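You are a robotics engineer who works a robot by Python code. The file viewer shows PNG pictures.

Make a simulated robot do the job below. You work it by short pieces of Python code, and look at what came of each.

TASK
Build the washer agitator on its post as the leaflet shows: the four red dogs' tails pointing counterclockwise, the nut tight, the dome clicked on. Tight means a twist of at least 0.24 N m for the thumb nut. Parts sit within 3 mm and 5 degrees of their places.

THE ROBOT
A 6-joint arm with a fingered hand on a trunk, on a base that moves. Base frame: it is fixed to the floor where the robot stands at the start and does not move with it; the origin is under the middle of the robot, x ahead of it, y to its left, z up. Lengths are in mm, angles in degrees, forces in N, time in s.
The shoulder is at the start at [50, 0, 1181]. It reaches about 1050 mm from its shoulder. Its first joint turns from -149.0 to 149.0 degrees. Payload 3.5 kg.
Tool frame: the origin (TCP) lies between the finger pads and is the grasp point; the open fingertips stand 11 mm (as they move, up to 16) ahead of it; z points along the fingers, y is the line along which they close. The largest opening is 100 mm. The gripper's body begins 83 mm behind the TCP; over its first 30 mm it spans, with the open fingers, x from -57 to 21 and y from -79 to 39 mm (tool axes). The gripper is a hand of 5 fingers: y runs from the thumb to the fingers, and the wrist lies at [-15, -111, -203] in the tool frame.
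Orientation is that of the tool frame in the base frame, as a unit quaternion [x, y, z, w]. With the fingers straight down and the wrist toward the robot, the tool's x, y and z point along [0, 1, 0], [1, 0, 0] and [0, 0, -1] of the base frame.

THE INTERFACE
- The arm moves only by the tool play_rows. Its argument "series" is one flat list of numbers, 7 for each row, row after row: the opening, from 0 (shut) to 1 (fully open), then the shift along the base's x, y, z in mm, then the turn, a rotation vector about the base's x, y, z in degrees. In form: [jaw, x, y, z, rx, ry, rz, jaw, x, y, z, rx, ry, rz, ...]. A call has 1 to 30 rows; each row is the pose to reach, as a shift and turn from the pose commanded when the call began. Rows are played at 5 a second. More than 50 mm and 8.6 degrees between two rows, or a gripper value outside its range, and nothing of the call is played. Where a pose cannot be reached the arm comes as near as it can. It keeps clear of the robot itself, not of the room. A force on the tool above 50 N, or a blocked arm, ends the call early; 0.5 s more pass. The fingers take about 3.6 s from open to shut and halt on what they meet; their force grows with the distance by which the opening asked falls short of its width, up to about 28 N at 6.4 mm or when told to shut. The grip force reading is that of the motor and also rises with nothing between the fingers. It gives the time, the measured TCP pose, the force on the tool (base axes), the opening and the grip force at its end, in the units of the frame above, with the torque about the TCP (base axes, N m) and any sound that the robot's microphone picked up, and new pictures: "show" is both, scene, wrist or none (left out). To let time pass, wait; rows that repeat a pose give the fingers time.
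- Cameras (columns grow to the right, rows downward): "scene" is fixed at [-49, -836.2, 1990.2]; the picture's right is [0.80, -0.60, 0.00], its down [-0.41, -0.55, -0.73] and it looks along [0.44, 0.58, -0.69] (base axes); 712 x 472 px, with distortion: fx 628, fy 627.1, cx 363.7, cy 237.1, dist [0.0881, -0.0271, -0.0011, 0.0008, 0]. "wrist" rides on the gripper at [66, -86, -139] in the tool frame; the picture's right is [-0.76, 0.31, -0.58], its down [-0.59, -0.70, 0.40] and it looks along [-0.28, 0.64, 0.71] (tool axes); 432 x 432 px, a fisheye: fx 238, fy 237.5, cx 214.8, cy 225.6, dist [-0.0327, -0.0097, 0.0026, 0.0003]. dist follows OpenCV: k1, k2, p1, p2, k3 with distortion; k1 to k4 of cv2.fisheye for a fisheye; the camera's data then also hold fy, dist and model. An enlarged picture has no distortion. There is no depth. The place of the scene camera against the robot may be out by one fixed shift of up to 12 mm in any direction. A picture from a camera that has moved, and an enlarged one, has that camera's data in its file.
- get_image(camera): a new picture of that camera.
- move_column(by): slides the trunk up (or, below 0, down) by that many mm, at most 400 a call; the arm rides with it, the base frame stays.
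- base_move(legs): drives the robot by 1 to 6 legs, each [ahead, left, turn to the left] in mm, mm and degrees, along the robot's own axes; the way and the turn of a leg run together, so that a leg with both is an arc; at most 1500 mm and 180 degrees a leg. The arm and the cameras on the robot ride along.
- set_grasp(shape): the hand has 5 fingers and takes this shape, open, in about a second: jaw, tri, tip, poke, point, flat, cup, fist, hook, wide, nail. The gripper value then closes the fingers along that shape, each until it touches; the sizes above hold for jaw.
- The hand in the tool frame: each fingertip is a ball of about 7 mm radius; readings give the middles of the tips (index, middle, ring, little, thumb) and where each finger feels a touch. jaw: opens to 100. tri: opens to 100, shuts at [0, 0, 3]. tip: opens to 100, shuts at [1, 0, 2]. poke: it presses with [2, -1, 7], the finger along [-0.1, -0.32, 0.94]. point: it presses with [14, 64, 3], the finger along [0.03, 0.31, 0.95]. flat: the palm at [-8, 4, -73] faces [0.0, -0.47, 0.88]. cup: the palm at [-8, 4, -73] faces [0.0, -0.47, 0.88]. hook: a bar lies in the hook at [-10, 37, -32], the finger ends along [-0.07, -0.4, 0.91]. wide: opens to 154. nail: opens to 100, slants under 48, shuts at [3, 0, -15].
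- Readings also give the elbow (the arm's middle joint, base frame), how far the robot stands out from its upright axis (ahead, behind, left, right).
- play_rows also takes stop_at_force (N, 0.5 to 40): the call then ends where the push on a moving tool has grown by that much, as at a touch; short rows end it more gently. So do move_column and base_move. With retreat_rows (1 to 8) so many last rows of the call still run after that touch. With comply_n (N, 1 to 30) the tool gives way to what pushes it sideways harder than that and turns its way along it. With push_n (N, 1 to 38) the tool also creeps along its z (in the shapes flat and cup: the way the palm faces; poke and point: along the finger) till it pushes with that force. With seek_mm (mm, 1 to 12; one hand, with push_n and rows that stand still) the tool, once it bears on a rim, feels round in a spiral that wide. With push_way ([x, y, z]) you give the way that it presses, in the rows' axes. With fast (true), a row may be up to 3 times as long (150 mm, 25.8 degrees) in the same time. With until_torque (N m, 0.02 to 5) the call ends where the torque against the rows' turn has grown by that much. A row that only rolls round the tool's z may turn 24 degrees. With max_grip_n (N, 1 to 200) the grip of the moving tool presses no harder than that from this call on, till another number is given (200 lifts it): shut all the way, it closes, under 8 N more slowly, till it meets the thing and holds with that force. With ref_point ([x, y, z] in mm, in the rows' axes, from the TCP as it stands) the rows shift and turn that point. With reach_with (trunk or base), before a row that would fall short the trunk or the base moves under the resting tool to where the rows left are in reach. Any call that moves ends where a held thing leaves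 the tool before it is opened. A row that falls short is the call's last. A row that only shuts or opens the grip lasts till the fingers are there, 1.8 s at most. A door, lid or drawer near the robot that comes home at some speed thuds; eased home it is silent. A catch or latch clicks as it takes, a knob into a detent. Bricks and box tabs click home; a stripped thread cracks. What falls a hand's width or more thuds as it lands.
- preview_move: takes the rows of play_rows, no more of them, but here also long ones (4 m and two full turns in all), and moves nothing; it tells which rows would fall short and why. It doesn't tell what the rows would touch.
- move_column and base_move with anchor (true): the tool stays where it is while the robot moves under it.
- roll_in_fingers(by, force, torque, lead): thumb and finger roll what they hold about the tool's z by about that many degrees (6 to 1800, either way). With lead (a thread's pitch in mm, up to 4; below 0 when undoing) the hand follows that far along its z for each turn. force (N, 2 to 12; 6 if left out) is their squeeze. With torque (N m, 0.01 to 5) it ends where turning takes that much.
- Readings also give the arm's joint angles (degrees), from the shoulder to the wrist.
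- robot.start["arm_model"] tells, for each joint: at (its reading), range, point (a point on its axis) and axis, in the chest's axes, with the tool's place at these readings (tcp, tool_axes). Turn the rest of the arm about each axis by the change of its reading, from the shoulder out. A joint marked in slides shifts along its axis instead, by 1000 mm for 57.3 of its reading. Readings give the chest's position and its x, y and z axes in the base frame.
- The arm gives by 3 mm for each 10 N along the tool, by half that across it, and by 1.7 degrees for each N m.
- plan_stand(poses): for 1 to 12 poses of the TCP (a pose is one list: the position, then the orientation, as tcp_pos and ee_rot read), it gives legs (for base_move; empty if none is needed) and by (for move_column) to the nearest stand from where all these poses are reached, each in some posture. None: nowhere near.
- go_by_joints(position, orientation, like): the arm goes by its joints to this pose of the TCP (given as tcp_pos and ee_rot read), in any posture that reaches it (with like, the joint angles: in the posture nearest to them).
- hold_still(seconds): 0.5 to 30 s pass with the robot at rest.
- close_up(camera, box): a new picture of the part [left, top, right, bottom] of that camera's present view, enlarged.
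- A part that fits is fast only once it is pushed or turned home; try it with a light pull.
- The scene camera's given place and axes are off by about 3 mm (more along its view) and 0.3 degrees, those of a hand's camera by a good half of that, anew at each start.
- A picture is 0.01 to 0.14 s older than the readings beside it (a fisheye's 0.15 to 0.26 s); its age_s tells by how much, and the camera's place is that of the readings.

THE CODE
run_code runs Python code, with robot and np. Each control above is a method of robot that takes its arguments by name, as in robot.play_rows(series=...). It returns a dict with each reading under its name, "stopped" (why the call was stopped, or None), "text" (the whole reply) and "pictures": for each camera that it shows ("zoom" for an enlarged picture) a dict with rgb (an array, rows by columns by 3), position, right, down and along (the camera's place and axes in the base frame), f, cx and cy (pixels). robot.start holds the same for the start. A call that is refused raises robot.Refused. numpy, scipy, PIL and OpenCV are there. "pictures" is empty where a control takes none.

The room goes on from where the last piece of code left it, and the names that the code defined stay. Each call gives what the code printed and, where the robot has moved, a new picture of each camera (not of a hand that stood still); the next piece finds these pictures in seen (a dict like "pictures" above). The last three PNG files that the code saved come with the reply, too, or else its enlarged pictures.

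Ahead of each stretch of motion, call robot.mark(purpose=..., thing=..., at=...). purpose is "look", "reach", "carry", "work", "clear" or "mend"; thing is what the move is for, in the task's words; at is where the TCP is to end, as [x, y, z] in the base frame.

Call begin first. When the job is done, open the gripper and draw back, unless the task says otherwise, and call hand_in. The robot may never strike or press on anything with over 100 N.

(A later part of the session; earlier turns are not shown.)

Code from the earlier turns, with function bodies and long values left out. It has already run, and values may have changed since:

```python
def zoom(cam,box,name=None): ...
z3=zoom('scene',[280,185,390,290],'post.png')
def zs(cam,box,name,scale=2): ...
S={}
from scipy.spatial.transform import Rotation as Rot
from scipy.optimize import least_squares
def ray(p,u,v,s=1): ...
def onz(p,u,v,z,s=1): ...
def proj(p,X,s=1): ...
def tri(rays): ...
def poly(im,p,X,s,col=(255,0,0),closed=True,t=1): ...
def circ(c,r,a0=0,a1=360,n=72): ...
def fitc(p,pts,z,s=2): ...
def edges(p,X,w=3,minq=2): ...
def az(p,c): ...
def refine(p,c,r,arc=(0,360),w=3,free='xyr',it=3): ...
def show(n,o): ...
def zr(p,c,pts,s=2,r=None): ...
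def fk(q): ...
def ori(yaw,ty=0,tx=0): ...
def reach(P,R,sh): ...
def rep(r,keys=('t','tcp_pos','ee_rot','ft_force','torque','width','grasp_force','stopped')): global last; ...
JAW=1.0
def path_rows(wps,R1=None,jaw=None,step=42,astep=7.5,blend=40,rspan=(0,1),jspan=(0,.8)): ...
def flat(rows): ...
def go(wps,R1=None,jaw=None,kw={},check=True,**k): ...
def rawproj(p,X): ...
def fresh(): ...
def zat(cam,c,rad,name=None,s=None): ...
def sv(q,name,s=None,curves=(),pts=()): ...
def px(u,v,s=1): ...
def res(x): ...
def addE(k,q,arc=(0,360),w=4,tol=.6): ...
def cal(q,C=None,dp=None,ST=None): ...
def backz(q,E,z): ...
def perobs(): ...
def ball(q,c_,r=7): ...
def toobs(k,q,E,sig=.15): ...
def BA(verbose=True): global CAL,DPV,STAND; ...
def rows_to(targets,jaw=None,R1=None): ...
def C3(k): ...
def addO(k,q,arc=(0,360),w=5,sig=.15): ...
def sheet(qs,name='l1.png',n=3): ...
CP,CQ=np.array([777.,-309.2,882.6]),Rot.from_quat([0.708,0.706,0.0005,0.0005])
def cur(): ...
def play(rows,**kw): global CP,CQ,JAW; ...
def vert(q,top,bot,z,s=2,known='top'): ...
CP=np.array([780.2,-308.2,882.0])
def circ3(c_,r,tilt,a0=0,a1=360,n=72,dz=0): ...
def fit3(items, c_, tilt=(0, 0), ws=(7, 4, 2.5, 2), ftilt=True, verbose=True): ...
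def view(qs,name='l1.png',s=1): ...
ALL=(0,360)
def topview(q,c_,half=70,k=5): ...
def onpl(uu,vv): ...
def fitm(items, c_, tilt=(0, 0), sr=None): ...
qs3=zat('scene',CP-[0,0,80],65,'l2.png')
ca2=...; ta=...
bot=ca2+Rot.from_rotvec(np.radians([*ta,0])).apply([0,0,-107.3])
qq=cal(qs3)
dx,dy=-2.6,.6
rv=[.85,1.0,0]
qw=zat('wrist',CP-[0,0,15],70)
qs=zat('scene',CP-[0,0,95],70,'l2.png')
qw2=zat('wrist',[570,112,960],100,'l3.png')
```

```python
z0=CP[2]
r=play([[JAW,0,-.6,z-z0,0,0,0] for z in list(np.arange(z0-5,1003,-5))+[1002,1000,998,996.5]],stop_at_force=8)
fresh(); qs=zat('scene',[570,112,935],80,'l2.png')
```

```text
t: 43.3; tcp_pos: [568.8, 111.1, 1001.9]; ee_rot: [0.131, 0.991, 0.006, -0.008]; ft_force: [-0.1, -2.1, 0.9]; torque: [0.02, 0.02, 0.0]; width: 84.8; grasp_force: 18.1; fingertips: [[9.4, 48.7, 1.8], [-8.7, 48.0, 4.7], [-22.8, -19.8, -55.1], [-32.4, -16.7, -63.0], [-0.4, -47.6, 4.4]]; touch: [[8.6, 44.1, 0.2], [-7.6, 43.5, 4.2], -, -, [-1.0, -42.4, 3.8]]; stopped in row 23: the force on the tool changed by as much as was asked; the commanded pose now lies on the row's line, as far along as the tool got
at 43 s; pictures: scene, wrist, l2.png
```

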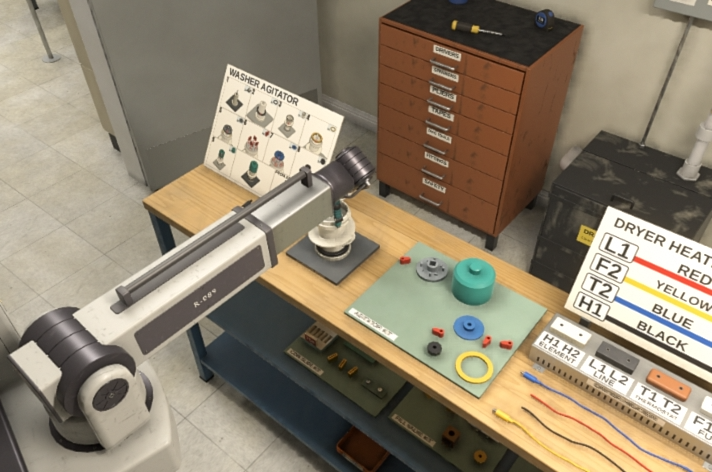

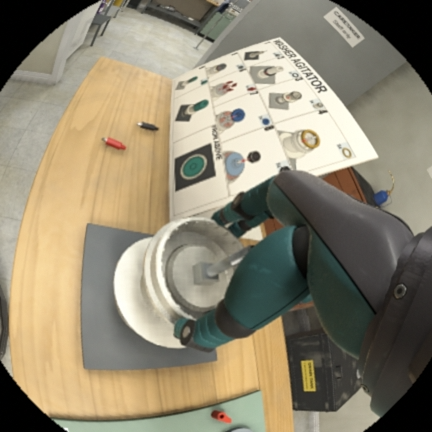

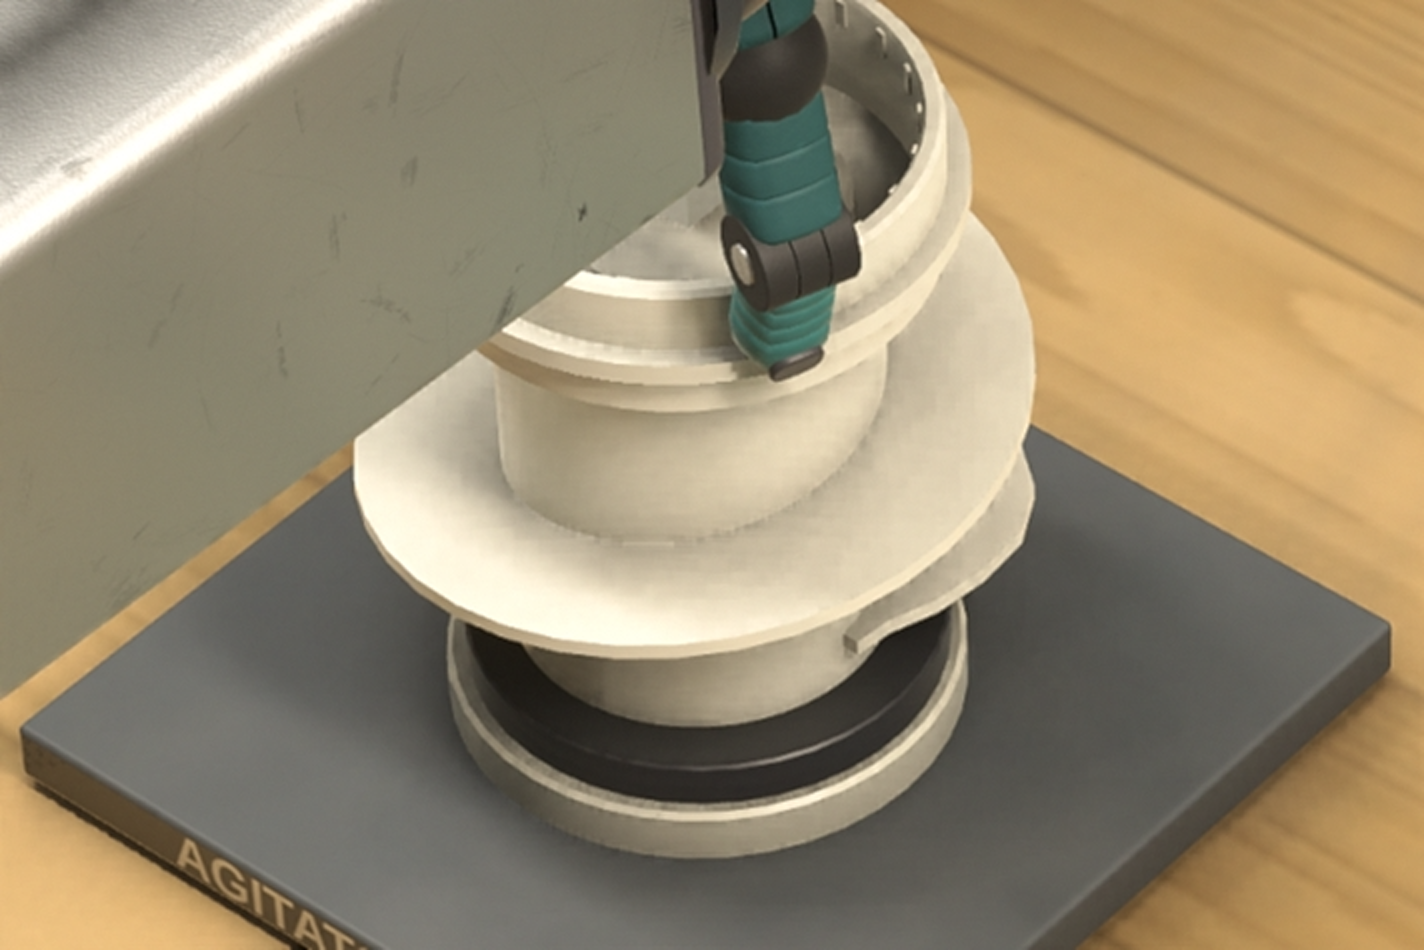

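```python
robot.mark(purpose='clear',thing='auger',at=[569,111,1060])
r=play([[.9,0,0,0,0,0,0],[1,0,0,0,0,0,0]])
robot.mark(purpose='reach',thing='yellow ring',at=[601,-360.5,882])
r=go([[569,111,1090],[585,-100,1070],[601,-360.5,960],[601,-360.5,893]],ori(-15),jaw=.92,blend=70,rspan=(.12,.9),jspan=(.3,.8))
fresh(); qw=zat('wrist',C3('yel_o'),60); qs=zat('scene',[570,112,1000],55,'l2.png'); S['aug2']=qs
c_,t_=fit3([(qw,28.6,0,(60,330)),(qw,39,0,(120,300)),(S['yel'],39,0,ALL)],C3('yel_o'),ftilt=False); view([qw],s=2); print(CP,qw['position']-CQ.apply([66,-86,-139]))
```

```text
t: 45.0; tcp_pos: [568.9, 111.5, 1001.4]; ee_rot: [0.131, 0.991, 0.006, -0.008]; ft_force: [-0.7, -0.1, -0.3]; mean force: [-0.15, -0.48, 0.29]; torque: [0.0, -0.01, 0.02]; width: 99.4; grasp_force: 0.1; fingertips: [[9.4, 57.1, 0.2], [-8.3, 56.3, 4.1], [-23.0, -17.4, -42.7], [-33.4, -16.6, -49.7], [0.5, -58.3, 3.1]]
t: 49.8; tcp_pos: [602.0, -357.7, 893.4]; ee_rot: [0.793, 0.609, 0.0, 0.001]; ft_force: [-0.3, 0.7, 0.4]; torque: [-0.02, -0.02, -0.02]; width: 84.9; grasp_force: 0.0; fingertips: [[8.6, 51.9, 1.2], [-9.1, 52.7, 3.1], [-23.0, -16.8, -40.3], [-33.1, -15.4, -48.1], [-1.0, -53.8, 3.0]]
c [ 600.84 -360.63  876.81] tilt [-0. -0.] dr [-0.45 -0.47  0.11] med 0.07
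[ 601.25 -359.8   893.1 ] [ 600.85 -358.85  893.05]
at 51 s; pictures: scene, wrist, l2.png, l1.png
```

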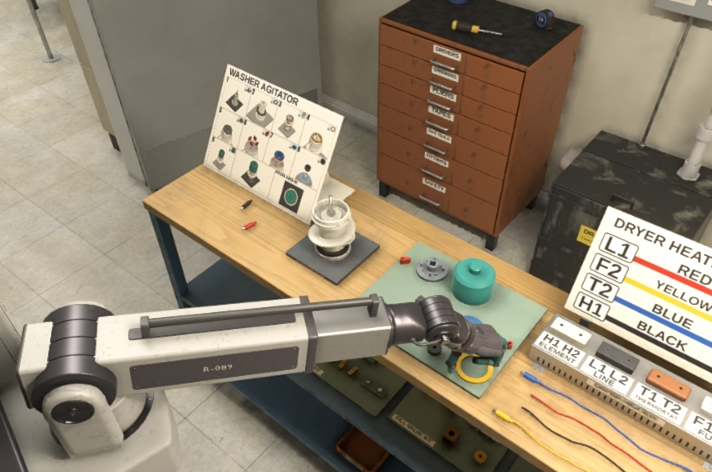

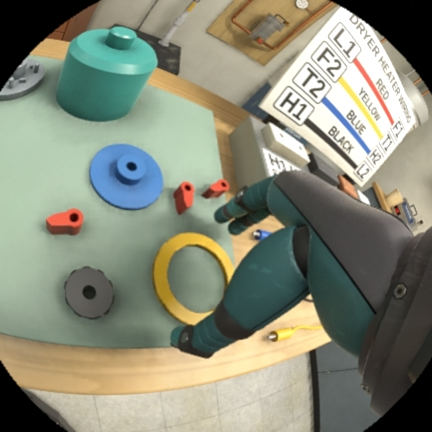

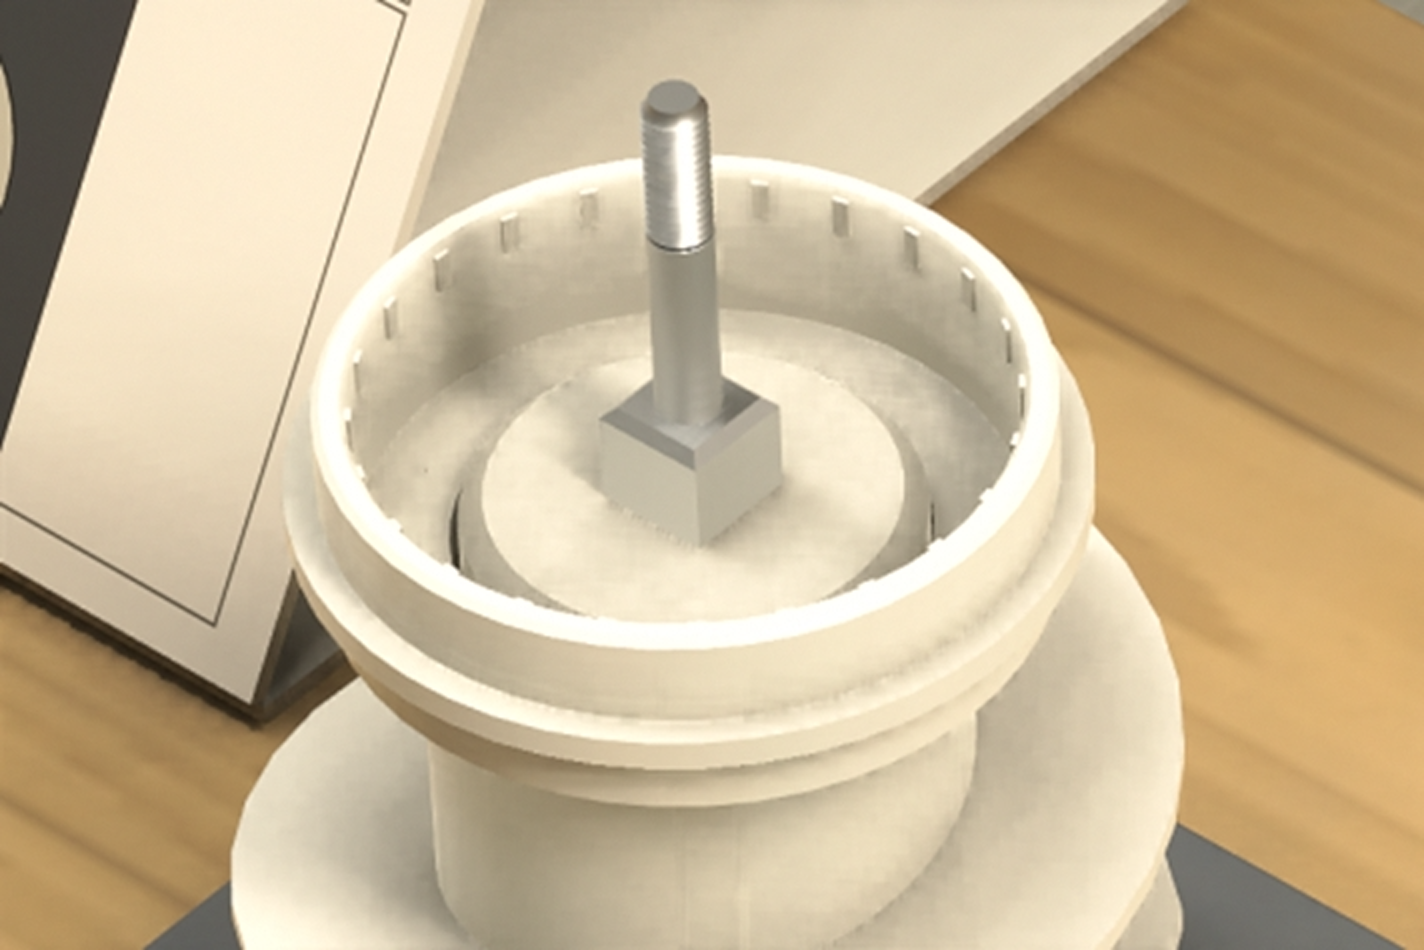

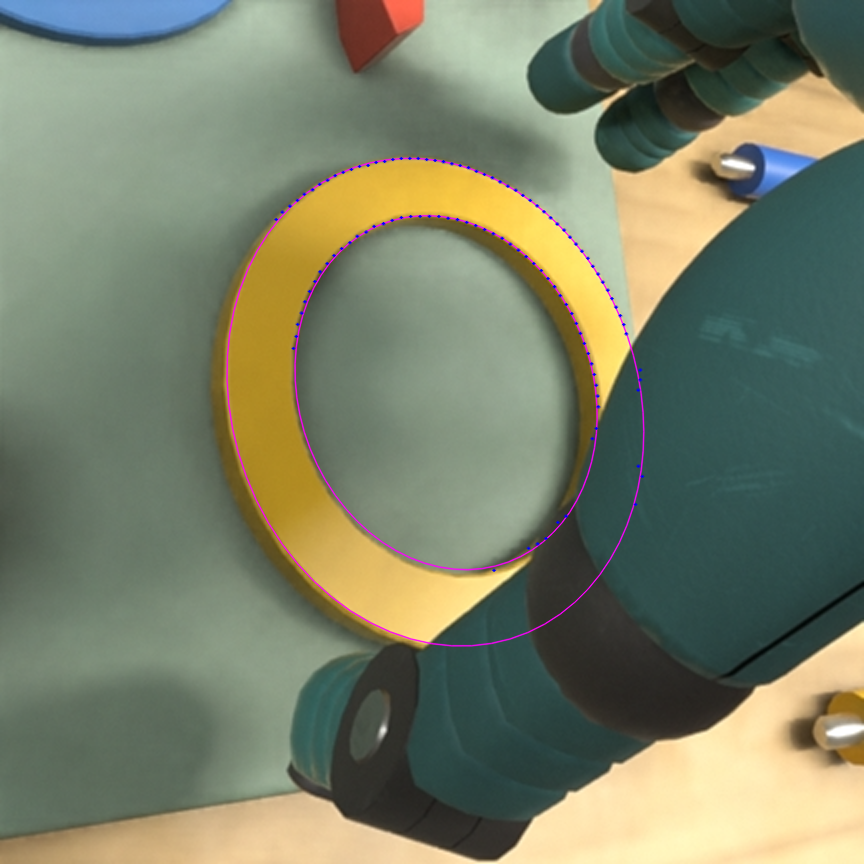

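```python
r=play([[.9,-.4,-1.2,-7,0,0,0],[.87,-.4,-1.4,-10.6,0,0,0]])
r=play([[.87,0,0,0,0,0,0],[.87,0,0,0,0,0,0],[.62,0,0,0,0,0,0]],push_n=3,max_grip_n=8)
fresh(); qw=zat('wrist',C3('yel_o'),60,'l1.png'); qs=zat('scene',C3('yel_o'),55,'l2.png')
ca3,_=fit3([(S['aug2'],44,0,ALL)],[570,111.9,1000],ftilt=False); S['aug2'].pop('cv');S['aug2'].pop('ep')
print(refine(cal(S['aug2']),[570,111.9,1000.5],44,free='zr',w=5)[:3])
```

```text
t: 53.3; tcp_pos: [600.6, -359.8, 882.4]; ee_rot: [0.793, 0.609, 0.0, 0.001]; ft_force: [-0.6, 0.1, -0.3]; torque: [0.01, -0.01, -0.01]; width: 87.5; grasp_force: 0.1; fingertips: [[8.5, 49.6, 2.4], [-8.9, 50.3, 3.6], [-23.0, -16.8, -40.3], [-33.1, -15.4, -48.1], [0.2, -51.4, 3.2]]
t: 55.0; tcp_pos: [600.1, -360.2, 882.1]; ee_rot: [0.793, 0.609, -0.001, 0.0]; ft_force: [-0.4, -0.2, 3.1]; mean force: [-0.15, 0.11, 1.45]; torque: [0.04, 0.04, 0.0]; width: 70.3; grasp_force: 5.0; fingertips: [[9.4, 39.9, 4.4], [-9.4, 39.6, 4.2], [-22.6, -18.1, -45.9], [-31.8, -16.7, -54.2], [-0.8, -44.3, 2.7]]; touch: [[7.7, 34.8, 6.6], [-7.3, 36.2, 6.2], -, -, [0.5, -40.9, 7.2]]
c [ 568.84  110.88 1003.45] tilt [ 0.01 -0.01] dr [-0.06] med 0.07
(array([ 570.  ,  111.9 , 1002.19]), np.float64(44.21195102412157), np.float64(0.12852506407706699))
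at 55 s; pictures: scene, wrist, l1.png, l2.png
```

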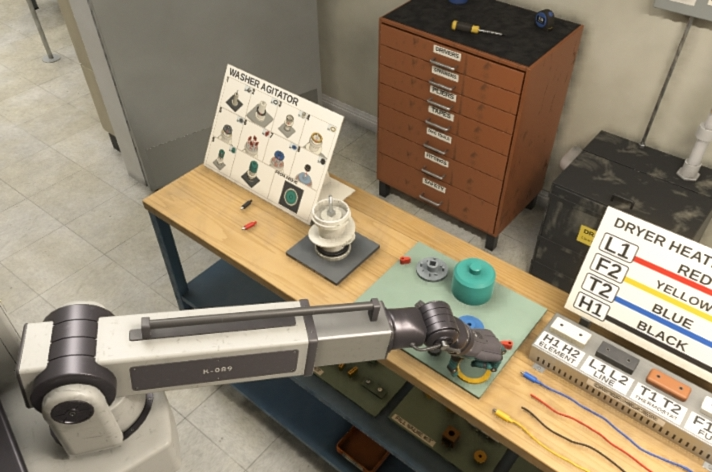

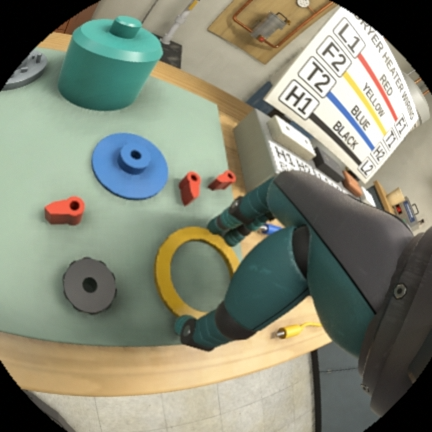

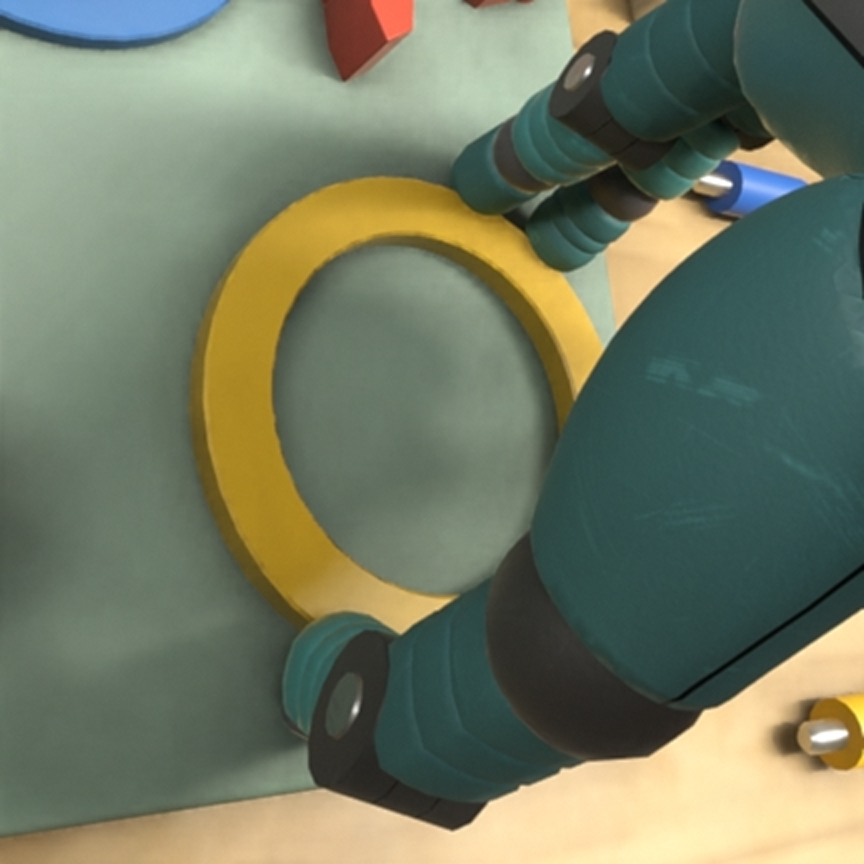

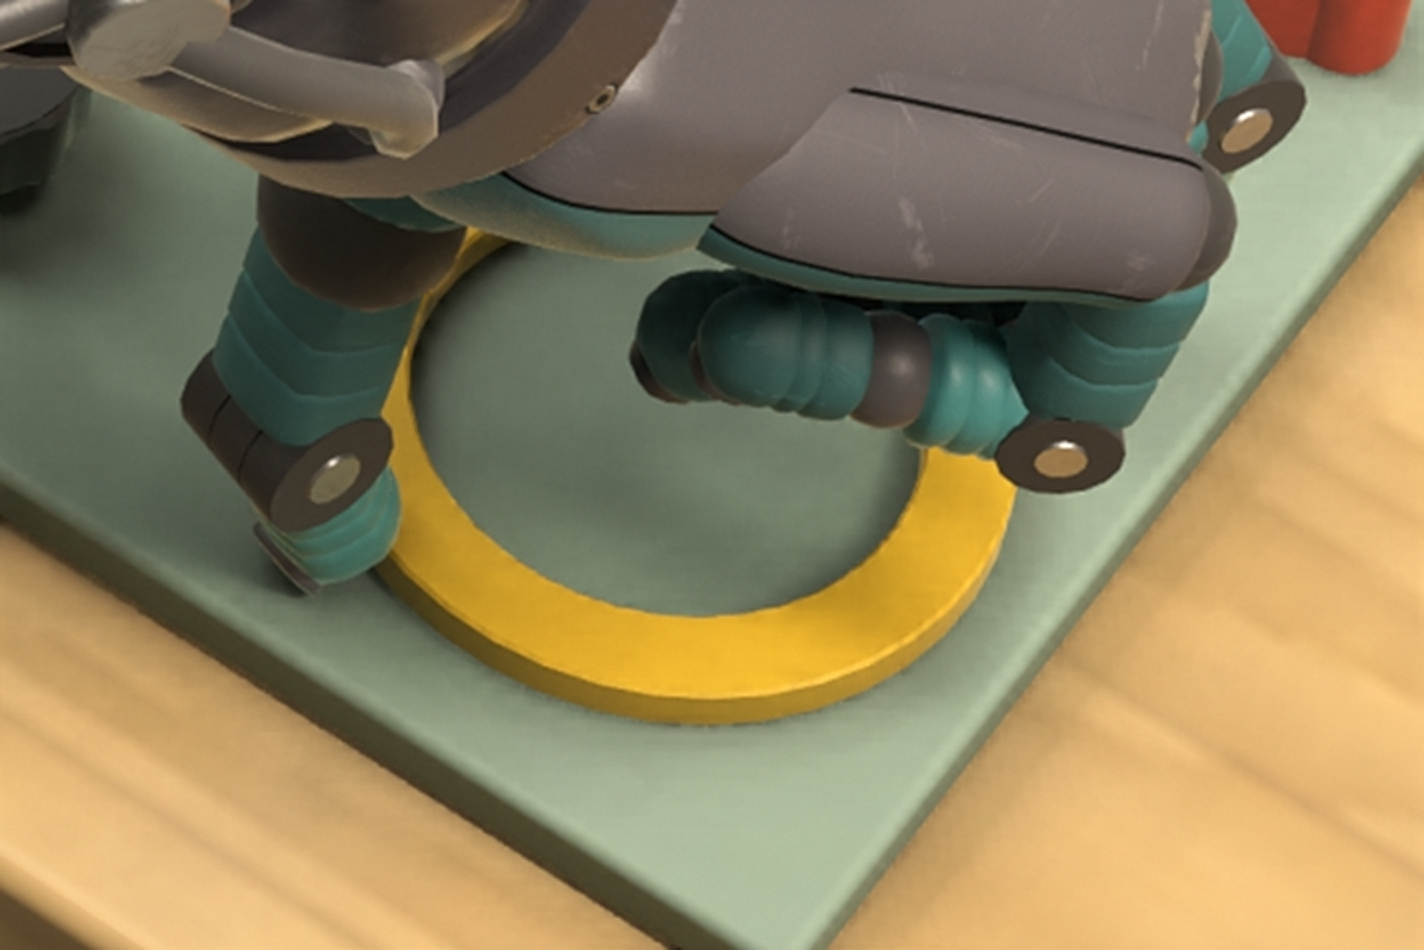

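```python
robot.mark(purpose='carry',thing='yellow ring',at=[572.5,112,1012])
r=play([[JAW,0,0,dz,0,0,0] for dz in (4,11,20)])
print(r.get('touch'))
def held(r,n=2): return sum(t is not None and t!='-' for t in (r.get('touch') or []))>=n and r['grasp_force']>2
if held(r,3) and r['width']>68:
    r=go([[600,-360,1010],[575,20,1085],[572.5,112,1078],[572.5,112,1021]],ori(0),blend=60,step=36)
    fresh(); qw=zat('wrist',CP-[0,0,10],65); qs=zat('scene',CP-[0,0,10],50)
    cy,ty=fit3([(qw,28.6,0,(60,330)),(qw,39,0,(120,300)),(qs,39,0,(-50,90)),(qs,28.6,0,ALL)],CP-[2.5,0,6]); view([qs],'l1.png',2); view([qw],'l2.png',2)
```

```text
t: 56.0; tcp_pos: [599.8, -360.4, 899.6]; ee_rot: [0.793, 0.609, 0.0, 0.001]; ft_force: [-0.1, -1.0, 0.2]; torque: [0.01, 0.02, 0.01]; width: 59.1; grasp_force: 0.1; fingertips: [[7.6, 35.1, 3.8], [-9.2, 34.7, 3.0], [-22.6, -18.1, -45.9], [-32.0, -16.6, -54.1], [0.2, -33.8, 3.1]]; stopped in row 3: the held thing left the tool; the commanded pose is now the measured one
None
at 56 s; pictures: scene, wrist
```

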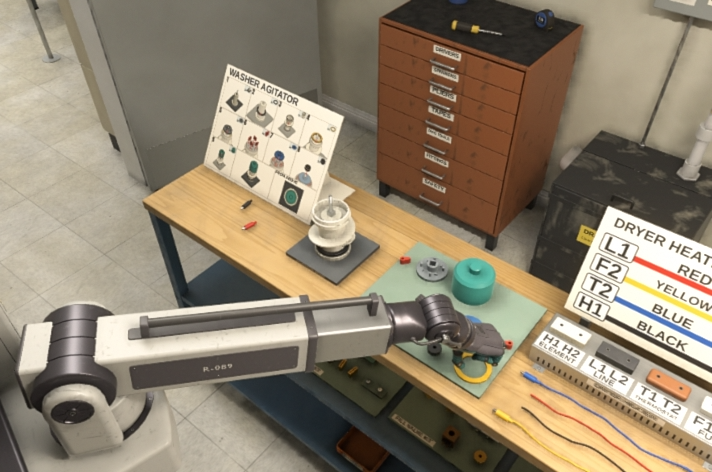

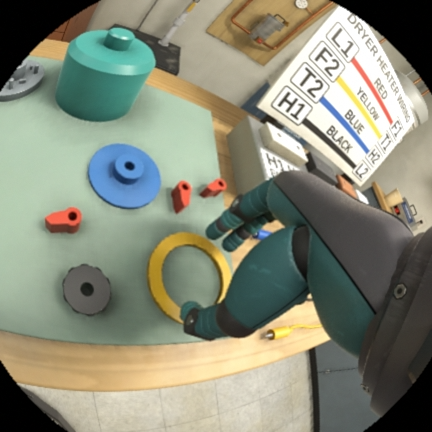

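```python
fresh(); qw=zat('wrist',C3('yel_o'),60); qs=zat('scene',C3('yel_o'),50)
cy,_=fit3([(qw,28.6,0,(100,300)),(qw,39,0,(130,290)),(qs,39,0,(-30,80)),(qs,28.6,0,(-60,80))],C3('yel_o')+[-3,.8,0],ftilt=False,ws=(10,5,3,2)); view([qs],'l1.png',2); view([qw],'l2.png',2)
print(CP,qw['position']-CQ.apply([66,-86,-139]),[k for k in last])
```

```text
c [ 598.33 -359.79  879.73] tilt [ 0.   -1.83] dr [0.83 0.66 0.17 0.24] med 0.07
[ 599.8 -360.4  899.6] [ 599.63 -361.28  900.02] ['stopped', 'text', 't', 'tcp_pos', 'ee_rot', 'ft_force', 'torque', 'width', 'grasp_force', 'shape', 'fingertips', 'joint angles', 'elbow', "joints allow a turn about the tool's z of", 'trunk travel left (down, up)', 'robot x, y, heading', 'stands out', 'chest position', 'chest axes', 'stopped in row 3', 'pictures']
at 56 s; pictures: l1.png, l2.png
```

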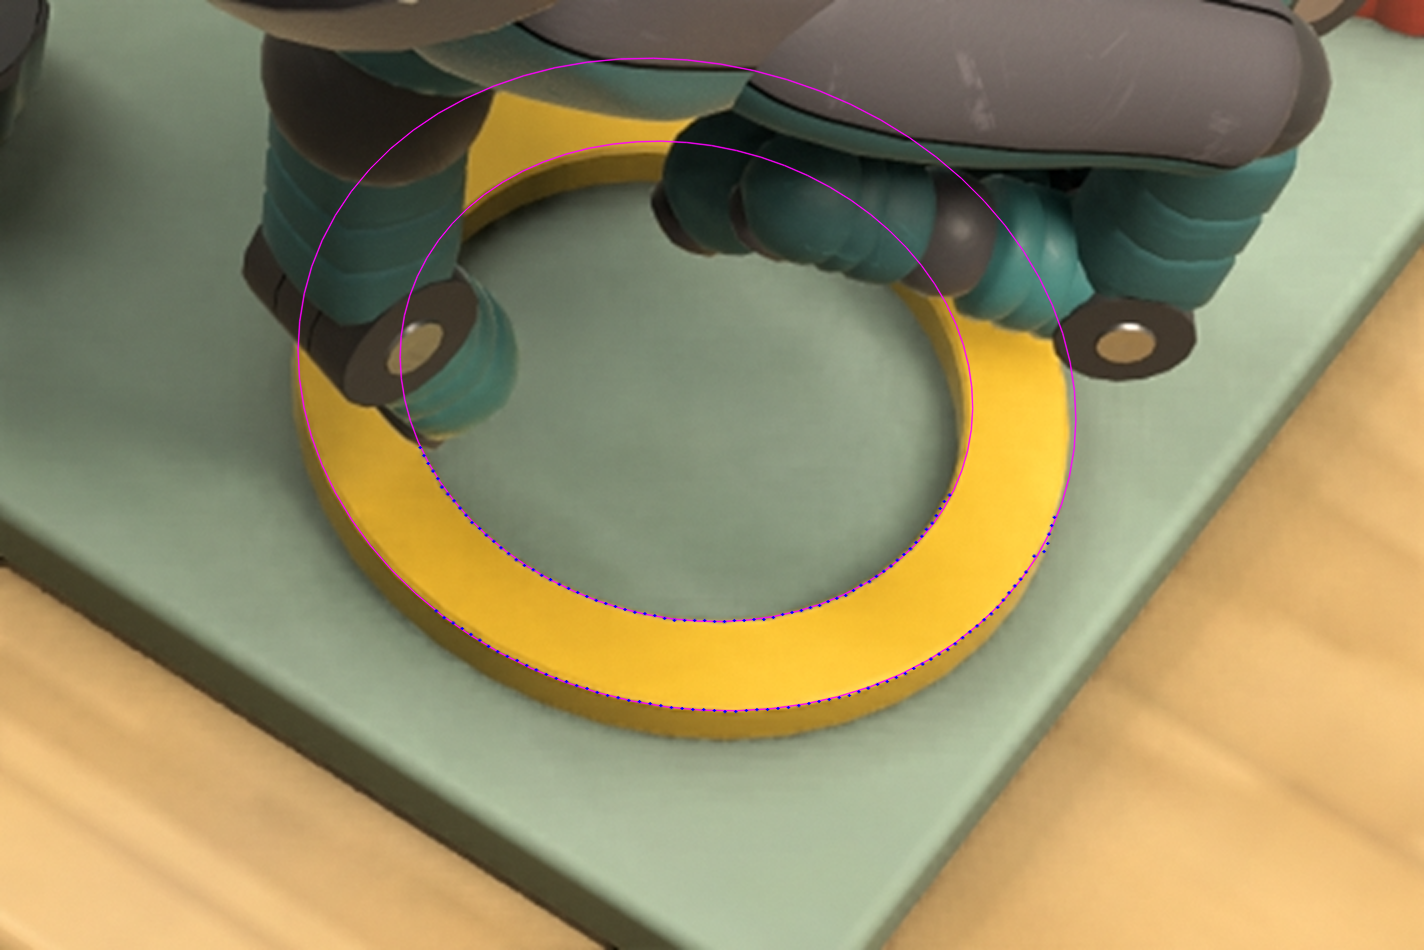

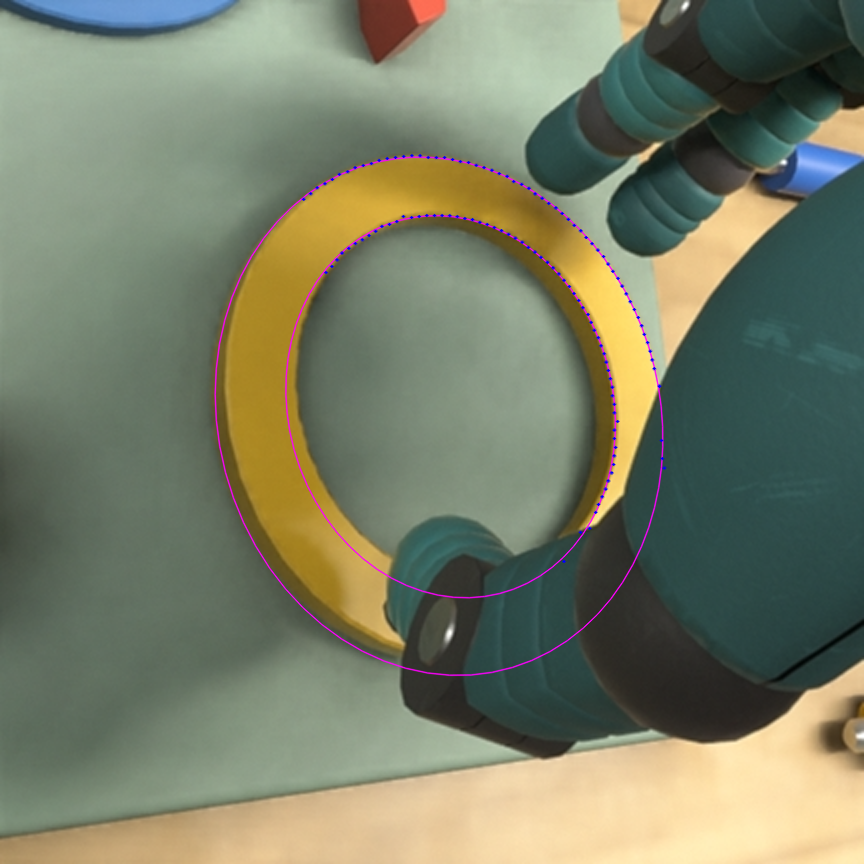

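```python
cy,_r=fitc(cal(qs),[(420,445),(530,565),(710,621),(890,570),(960,420),(660,153),(530,175)],876.5); print(cy,_r)
print(fitc(cal(qw),[(297,385),(330,268),(430,215),(560,280),(615,425),(385,555)],876.5))
robot.mark(purpose='mend',thing='yellow ring',at=[cy[0],cy[1],881])
Rg=ori(-15,0,-1.5); x,y=cy[:2]+[.5,0]
rows=rows_to([[x,y,898],[x,y,896],[x,y,894],[x,y,892],[x,y,890],[x,y,886],[x,y,882]],jaw=.84,R1=Rg)
r=play(rows)
r=play([[.84,0,0,0,0,0,0]]*3,push_n=8)
```

```text
[ 599.38 -358.7   876.5 ] 28.522353749520708
(array([ 600.77, -361.98,  876.5 ]), np.float64(29.28584444689331))
t: 57.9; tcp_pos: [600.3, -358.9, 881.5]; ee_rot: [0.792, 0.61, 0.008, 0.011]; ft_force: [-0.7, 1.2, -0.5]; torque: [0.02, 0.09, -0.02]; width: 84.6; grasp_force: 0.1; fingertips: [[8.0, 48.4, 2.0], [-8.3, 49.2, 4.9], [-24.4, -16.9, -41.1], [-33.0, -15.9, -49.1], [-0.6, -50.1, 2.9]]; touch: [-, -, -, -, [4.2, -54.3, 11.2]]
t: 59.0; tcp_pos: [600.0, -359.5, 881.3]; ee_rot: [0.793, 0.609, 0.004, 0.006]; ft_force: [0.6, 0.2, 7.1]; mean force: [0.5, -0.29, 6.58]; torque: [0.08, 0.32, -0.01]; width: 84.5; grasp_force: 0.0; fingertips: [[8.0, 48.4, 2.0], [-8.3, 49.2, 4.9], [-24.4, -16.9, -41.1], [-33.0, -15.9, -49.1], [-0.6, -50.1, 2.9]]; touch: [-, -, -, -, [3.3, -54.0, 10.8]]
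at 59 s; pictures: scene, wrist
```

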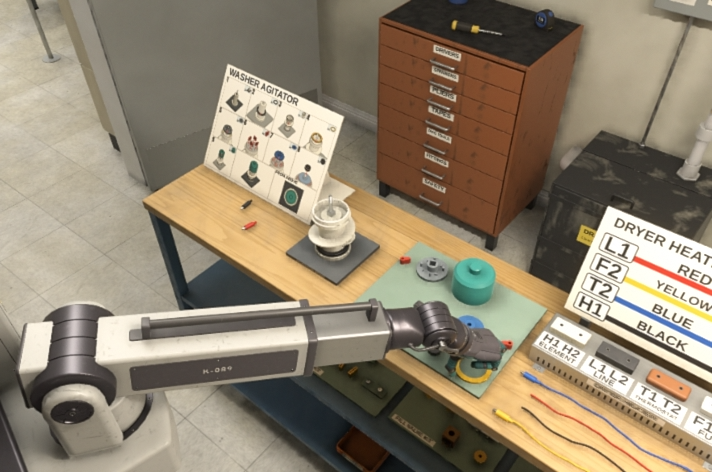

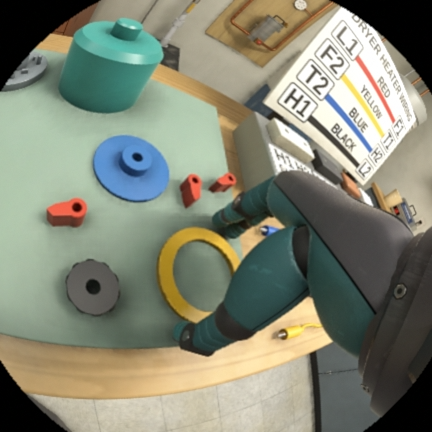

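```python
rv=list(CQ.apply([1.1,0,0]))
r=play([[.78,0,0,-.6]+rv,[.74,0,0,-.8]+rv,[.6,0,0,-.8]+rv,[.6,0,0,-.8]+rv],push_n=7,max_grip_n=8)
def normals(r):
    print(repr(r.get('touch')))
normals(r)
```

```text
t: 60.4; tcp_pos: [600.6, -358.9, 881.1]; ee_rot: [0.793, 0.609, 0.001, 0.001]; ft_force: [-2.7, 0.9, 7.6]; mean force: [-2.26, 0.16, 7.16]; torque: [0.08, 0.3, 0.0]; width: 72.8; grasp_force: 4.9; fingertips: [[9.3, 40.2, 4.2], [-8.6, 43.1, 3.6], [-22.6, -18.6, -50.0], [-31.7, -17.2, -59.3], [-0.1, -44.9, 3.2]]; touch: [[8.5, 35.8, 6.1], [-6.7, 38.4, 5.8], -, -, [3.9, -44.9, 10.0]]
[[8.5, 35.8, 6.1], [-6.7, 38.4, 5.8], None, None, [3.9, -44.9, 10.0]]
at 60 s; pictures: scene, wrist
```

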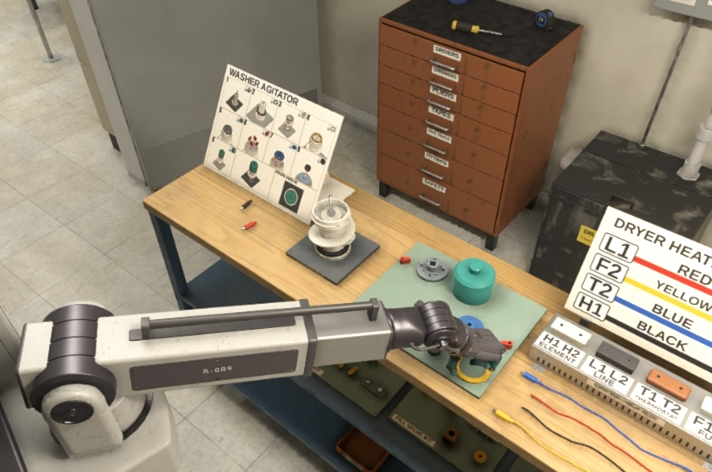

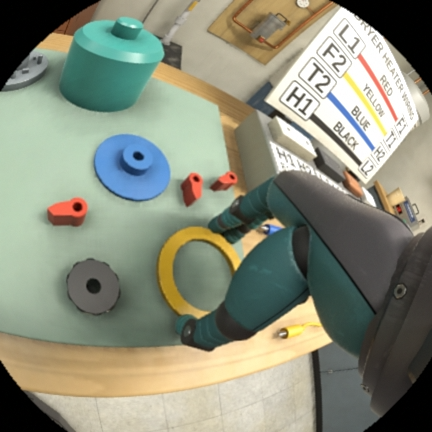

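```python
robot.mark(purpose='carry',thing='yellow ring',at=[572.5,112,1012])
r=play([[JAW,0,0,dz,0,0,0] for dz in (2,4,7,10)])
fresh(); qs=zat('scene',C3('yel_o')+[-15,0,5],35,'l1.png')
```

```text
t: 61.7; tcp_pos: [599.9, -359.2, 887.7]; ee_rot: [0.793, 0.609, 0.003, 0.003]; ft_force: [0.1, -0.7, 0.0]; torque: [0.0, -0.03, -0.03]; width: 59.3; grasp_force: 0.2; fingertips: [[8.1, 36.3, 4.1], [-8.8, 36.0, 2.4], [-22.8, -17.4, -46.6], [-33.0, -16.2, -54.4], [-0.2, -33.0, 1.2]]; stopped in row 4: the held thing left the tool; the commanded pose is now the measured one
at 62 s; pictures: scene, wrist, l1.png
```

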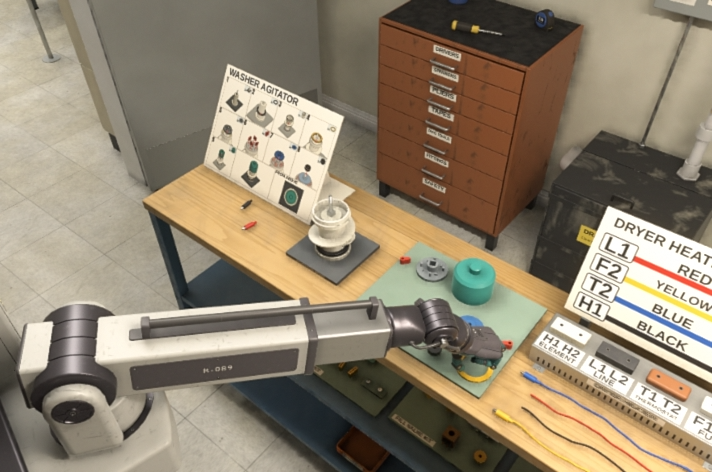

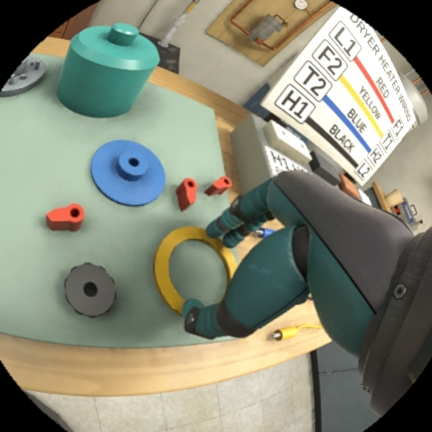

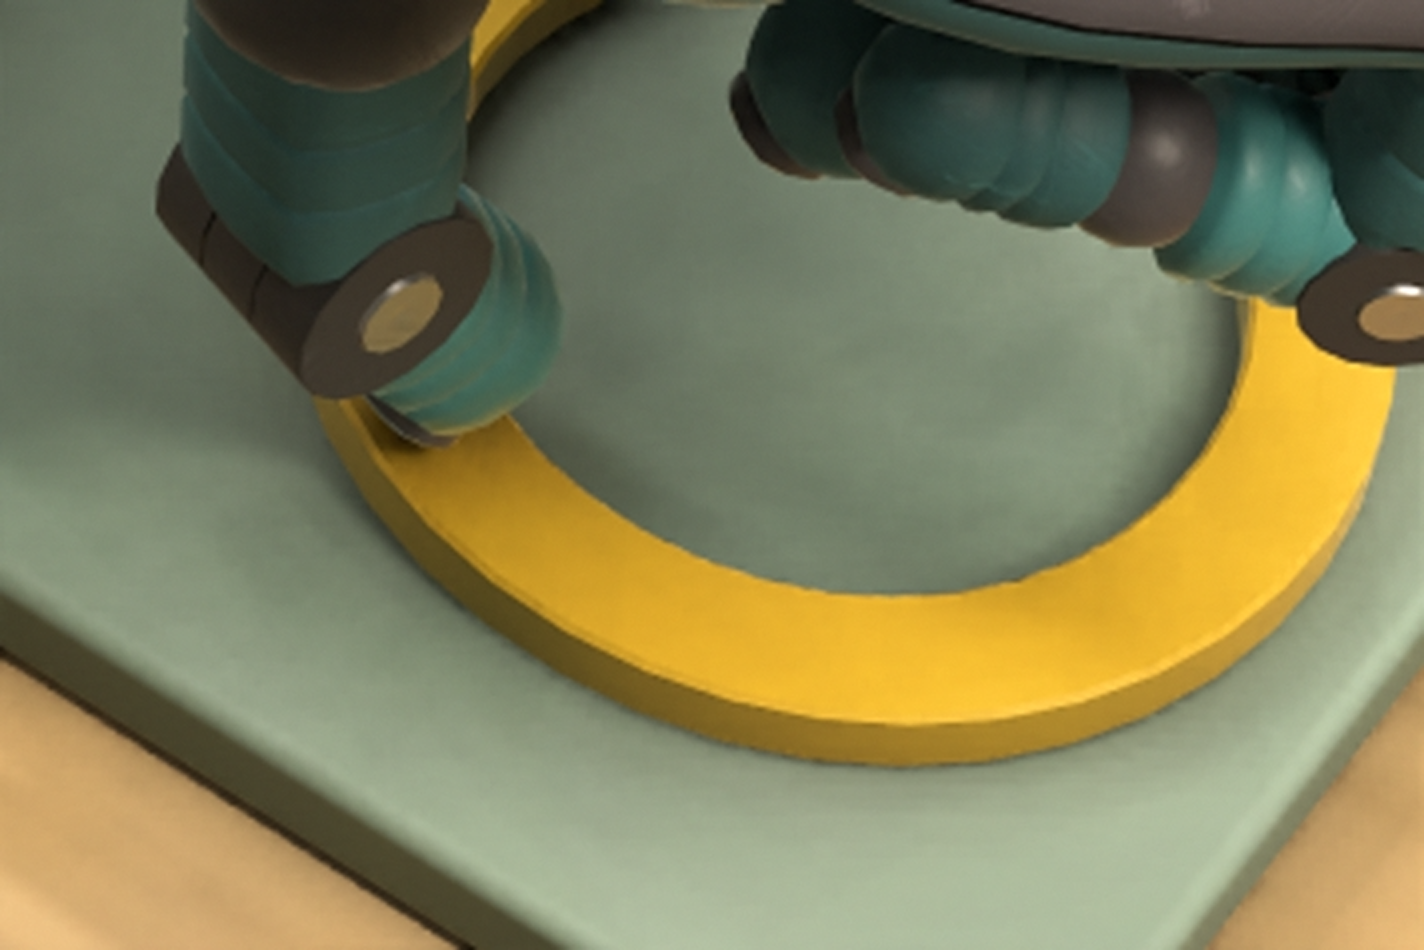

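```python
qs=zat('scene',C3('yel_o')+[-15,-20,0],70,'l1.png'); qw=zat('wrist',C3('yel_o'),70,'l2.png')
print(refine(cal(qs),cy,28.6,arc=(-50,85),w=6,free='xy')[:3],refine(cal(qw),cy,28.6,arc=(100,300),w=8,free='xy')[:3],qw['position']-CQ.apply([66,-86,-139]))
```

```text
(array([ 600.39, -358.66,  876.5 ]), np.float64(28.6), np.float64(0.3287146984481346)) (array([ 604.74, -358.77,  876.5 ]), np.float64(28.6), np.float64(0.21908164136381458)) [ 600.72 -358.41  888.86]
at 62 s; pictures: l1.png, l2.png
```

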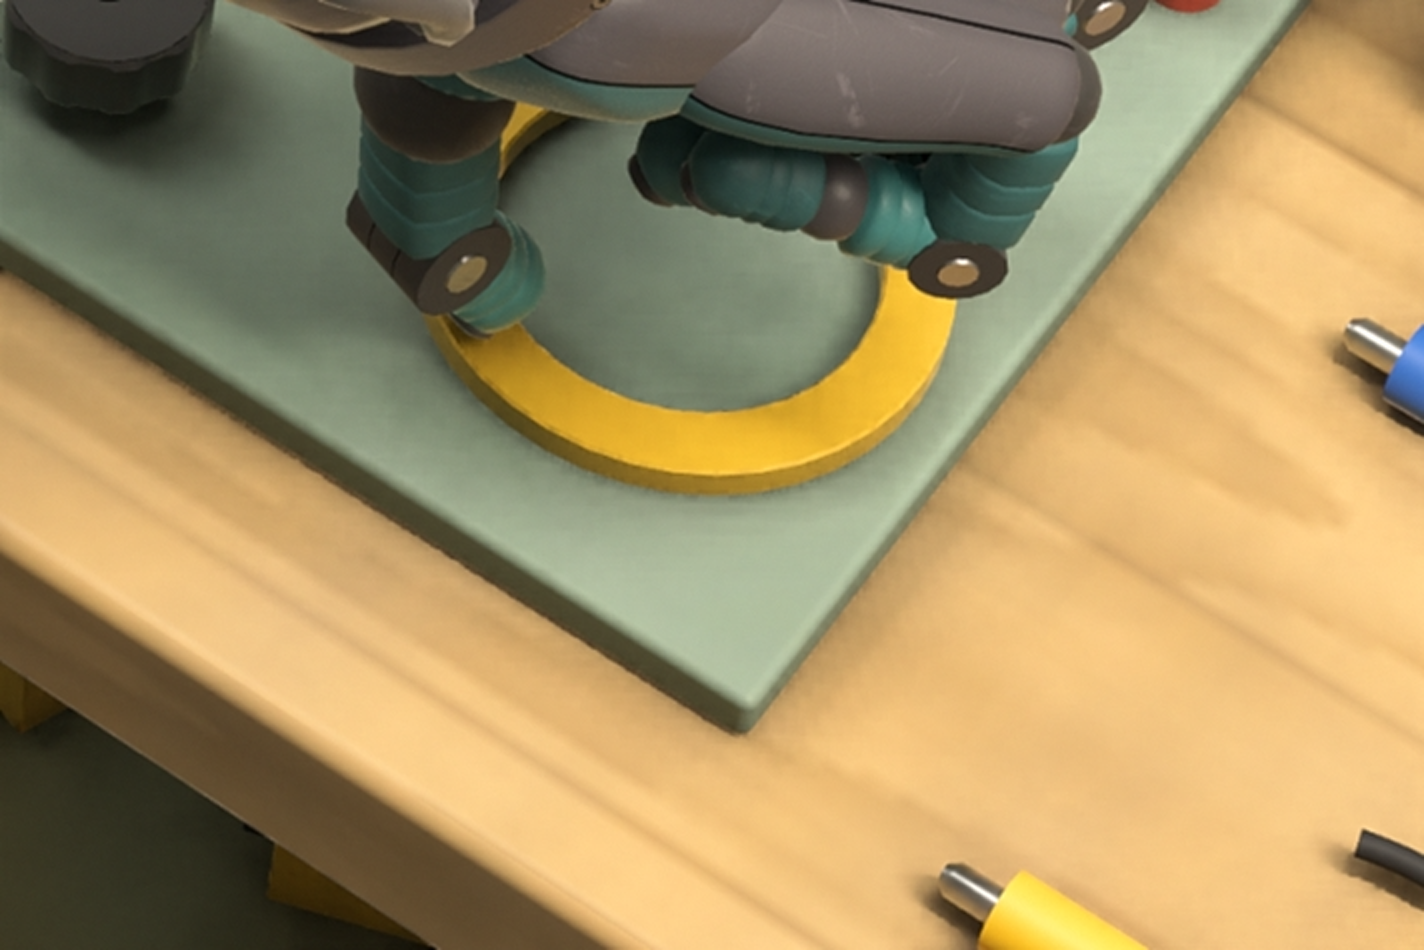

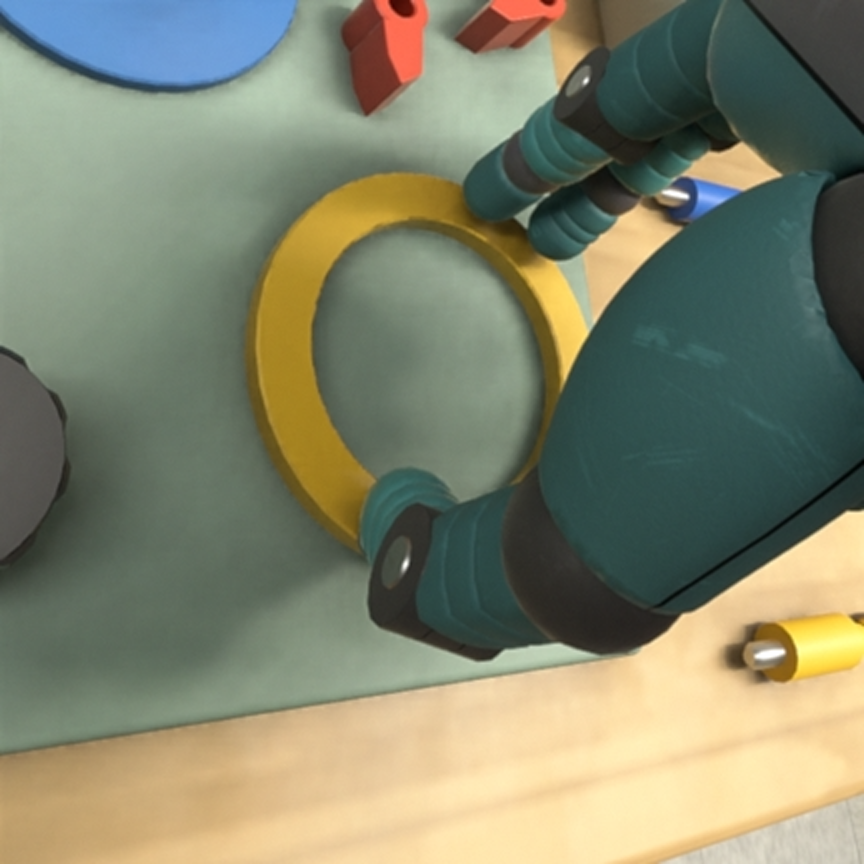

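```python
print(fitc(cal(qw),[(313,335),(345,248),(410,218),(510,270),(558,385),(375,478)],876.5))
cy,_r=fitc(cal(qs),[(525,325),(600,387),(710,412),(820,382),(880,285),(530,125)],876.5); print(cy,_r)
cy=refine(cal(qs),cy,28.6,arc=(-50,85),w=3,free='xy')[0]; print(cy)
q=cal(qs); Cn=onz(q,745,708,871.3,2); e1=onz(q,1300,0,871.3,2)-Cn; e2=onz(q,0,237,871.3,2)-Cn; e1/=np.linalg.norm(e1); e2/=np.linalg.norm(e2)
print(Cn,e1,e2,(cy-Cn)@e1,(cy-Cn)@e2)
print('plugs',onz(q,1350,330,868,2),onz(q,945,875,868,2))
tg=Cn+23*e1+22*e2
for yaw in (-31,-35):
    T_=tg+ori(yaw).apply([[9,42,0],[-9,42,0],[0,-44,0],[4,-47,0]])-Cn; print(tg,yaw,np.c_[T_@e1,T_@e2])
```

```text
(array([ 604.4 , -358.21,  876.5 ]), np.float64(28.36318274017008))
[ 603.48 -358.62  876.5 ] 28.491637347890926
[ 603.54 -358.63  876.5 ]
[ 558.95 -417.08  871.3 ] [0.97 0.24 0.  ] [-0.24  0.97  0.  ] 57.115549499980524 45.84511965207879
plugs [ 674.44 -423.74  868.  ] [ 563.97 -451.27  868.  ]
[ 575.95 -390.32  871.3 ] -31 [[ 59.04  -1.57]
 [ 46.39 -14.28]
 [ -8.48  52.98]
 [ -7.8   57.93]]
[ 575.95 -390.32  871.3 ] -35 [[ 57.34  -4.02]
 [ 43.83 -15.81]
 [ -6.25  55.07]
 [ -5.23  59.96]]
at 62 s; pictures: none, as the robot has not moved
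```

```python
tg=Cn+24.3*e1+23.3*e2
robot.mark(purpose='mend',thing='yellow ring',at=[tg[0],tg[1],880])
x,y=cy[:2]+[.6,-.4]; P0,Q0=cur(); rv=np.degrees((ori(-35,0,-.3)*Q0.inv()).as_rotvec())
rows=[[j]+list((np.array([x,y])-P0[:2])*f)+[z-P0[2]]+list(rv*f) for j,f,z in [(.7,.2,889.5),(.78,.45,889.5),(.84,.7,889.5),(.84,.9,889),(.84,1,888),(.84,1,884),(.84,1,882)]]
r=play(rows)
r=play([[.66,0,0,0,0,0,0]],push_n=2,max_grip_n=4)
print(CP)
fresh(); qs=zat('scene',cy+[-10,-15,0],65,'l1.png'); qw=zat('wrist',cy,60,'l2.png')
```

```text
t: 63.6; tcp_pos: [604.8, -358.7, 882.1]; ee_rot: [0.887, 0.462, 0.003, 0.004]; ft_force: [-0.7, -0.2, -0.6]; torque: [0.02, -0.04, 0.0]; width: 83.1; grasp_force: 0.1; fingertips: [[9.2, 48.0, 2.0], [-8.4, 48.8, 3.4], [-25.2, -17.6, -40.7], [-32.3, -16.7, -48.3], [-0.1, -48.7, 3.0]]
t: 65.1; tcp_pos: [605.6, -358.9, 883.7]; ee_rot: [0.886, 0.463, 0.004, 0.004]; ft_force: [0.4, 0.5, 4.9]; torque: [0.04, 0.02, 0.01]; width: 64.3; grasp_force: 1.1; fingertips: [[9.4, 38.1, 3.1], [-9.0, 39.0, 4.0], [-23.5, -18.7, -47.2], [-32.0, -17.0, -55.9], [0.4, -41.0, 2.8]]; touch: [[8.3, 37.2, 8.8], [-8.5, 37.6, 8.3], -, -, [0.4, -38.6, 8.2]]
[ 605.6 -358.9  883.7]
at 65 s; pictures: scene, wrist, l1.png, l2.png
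```

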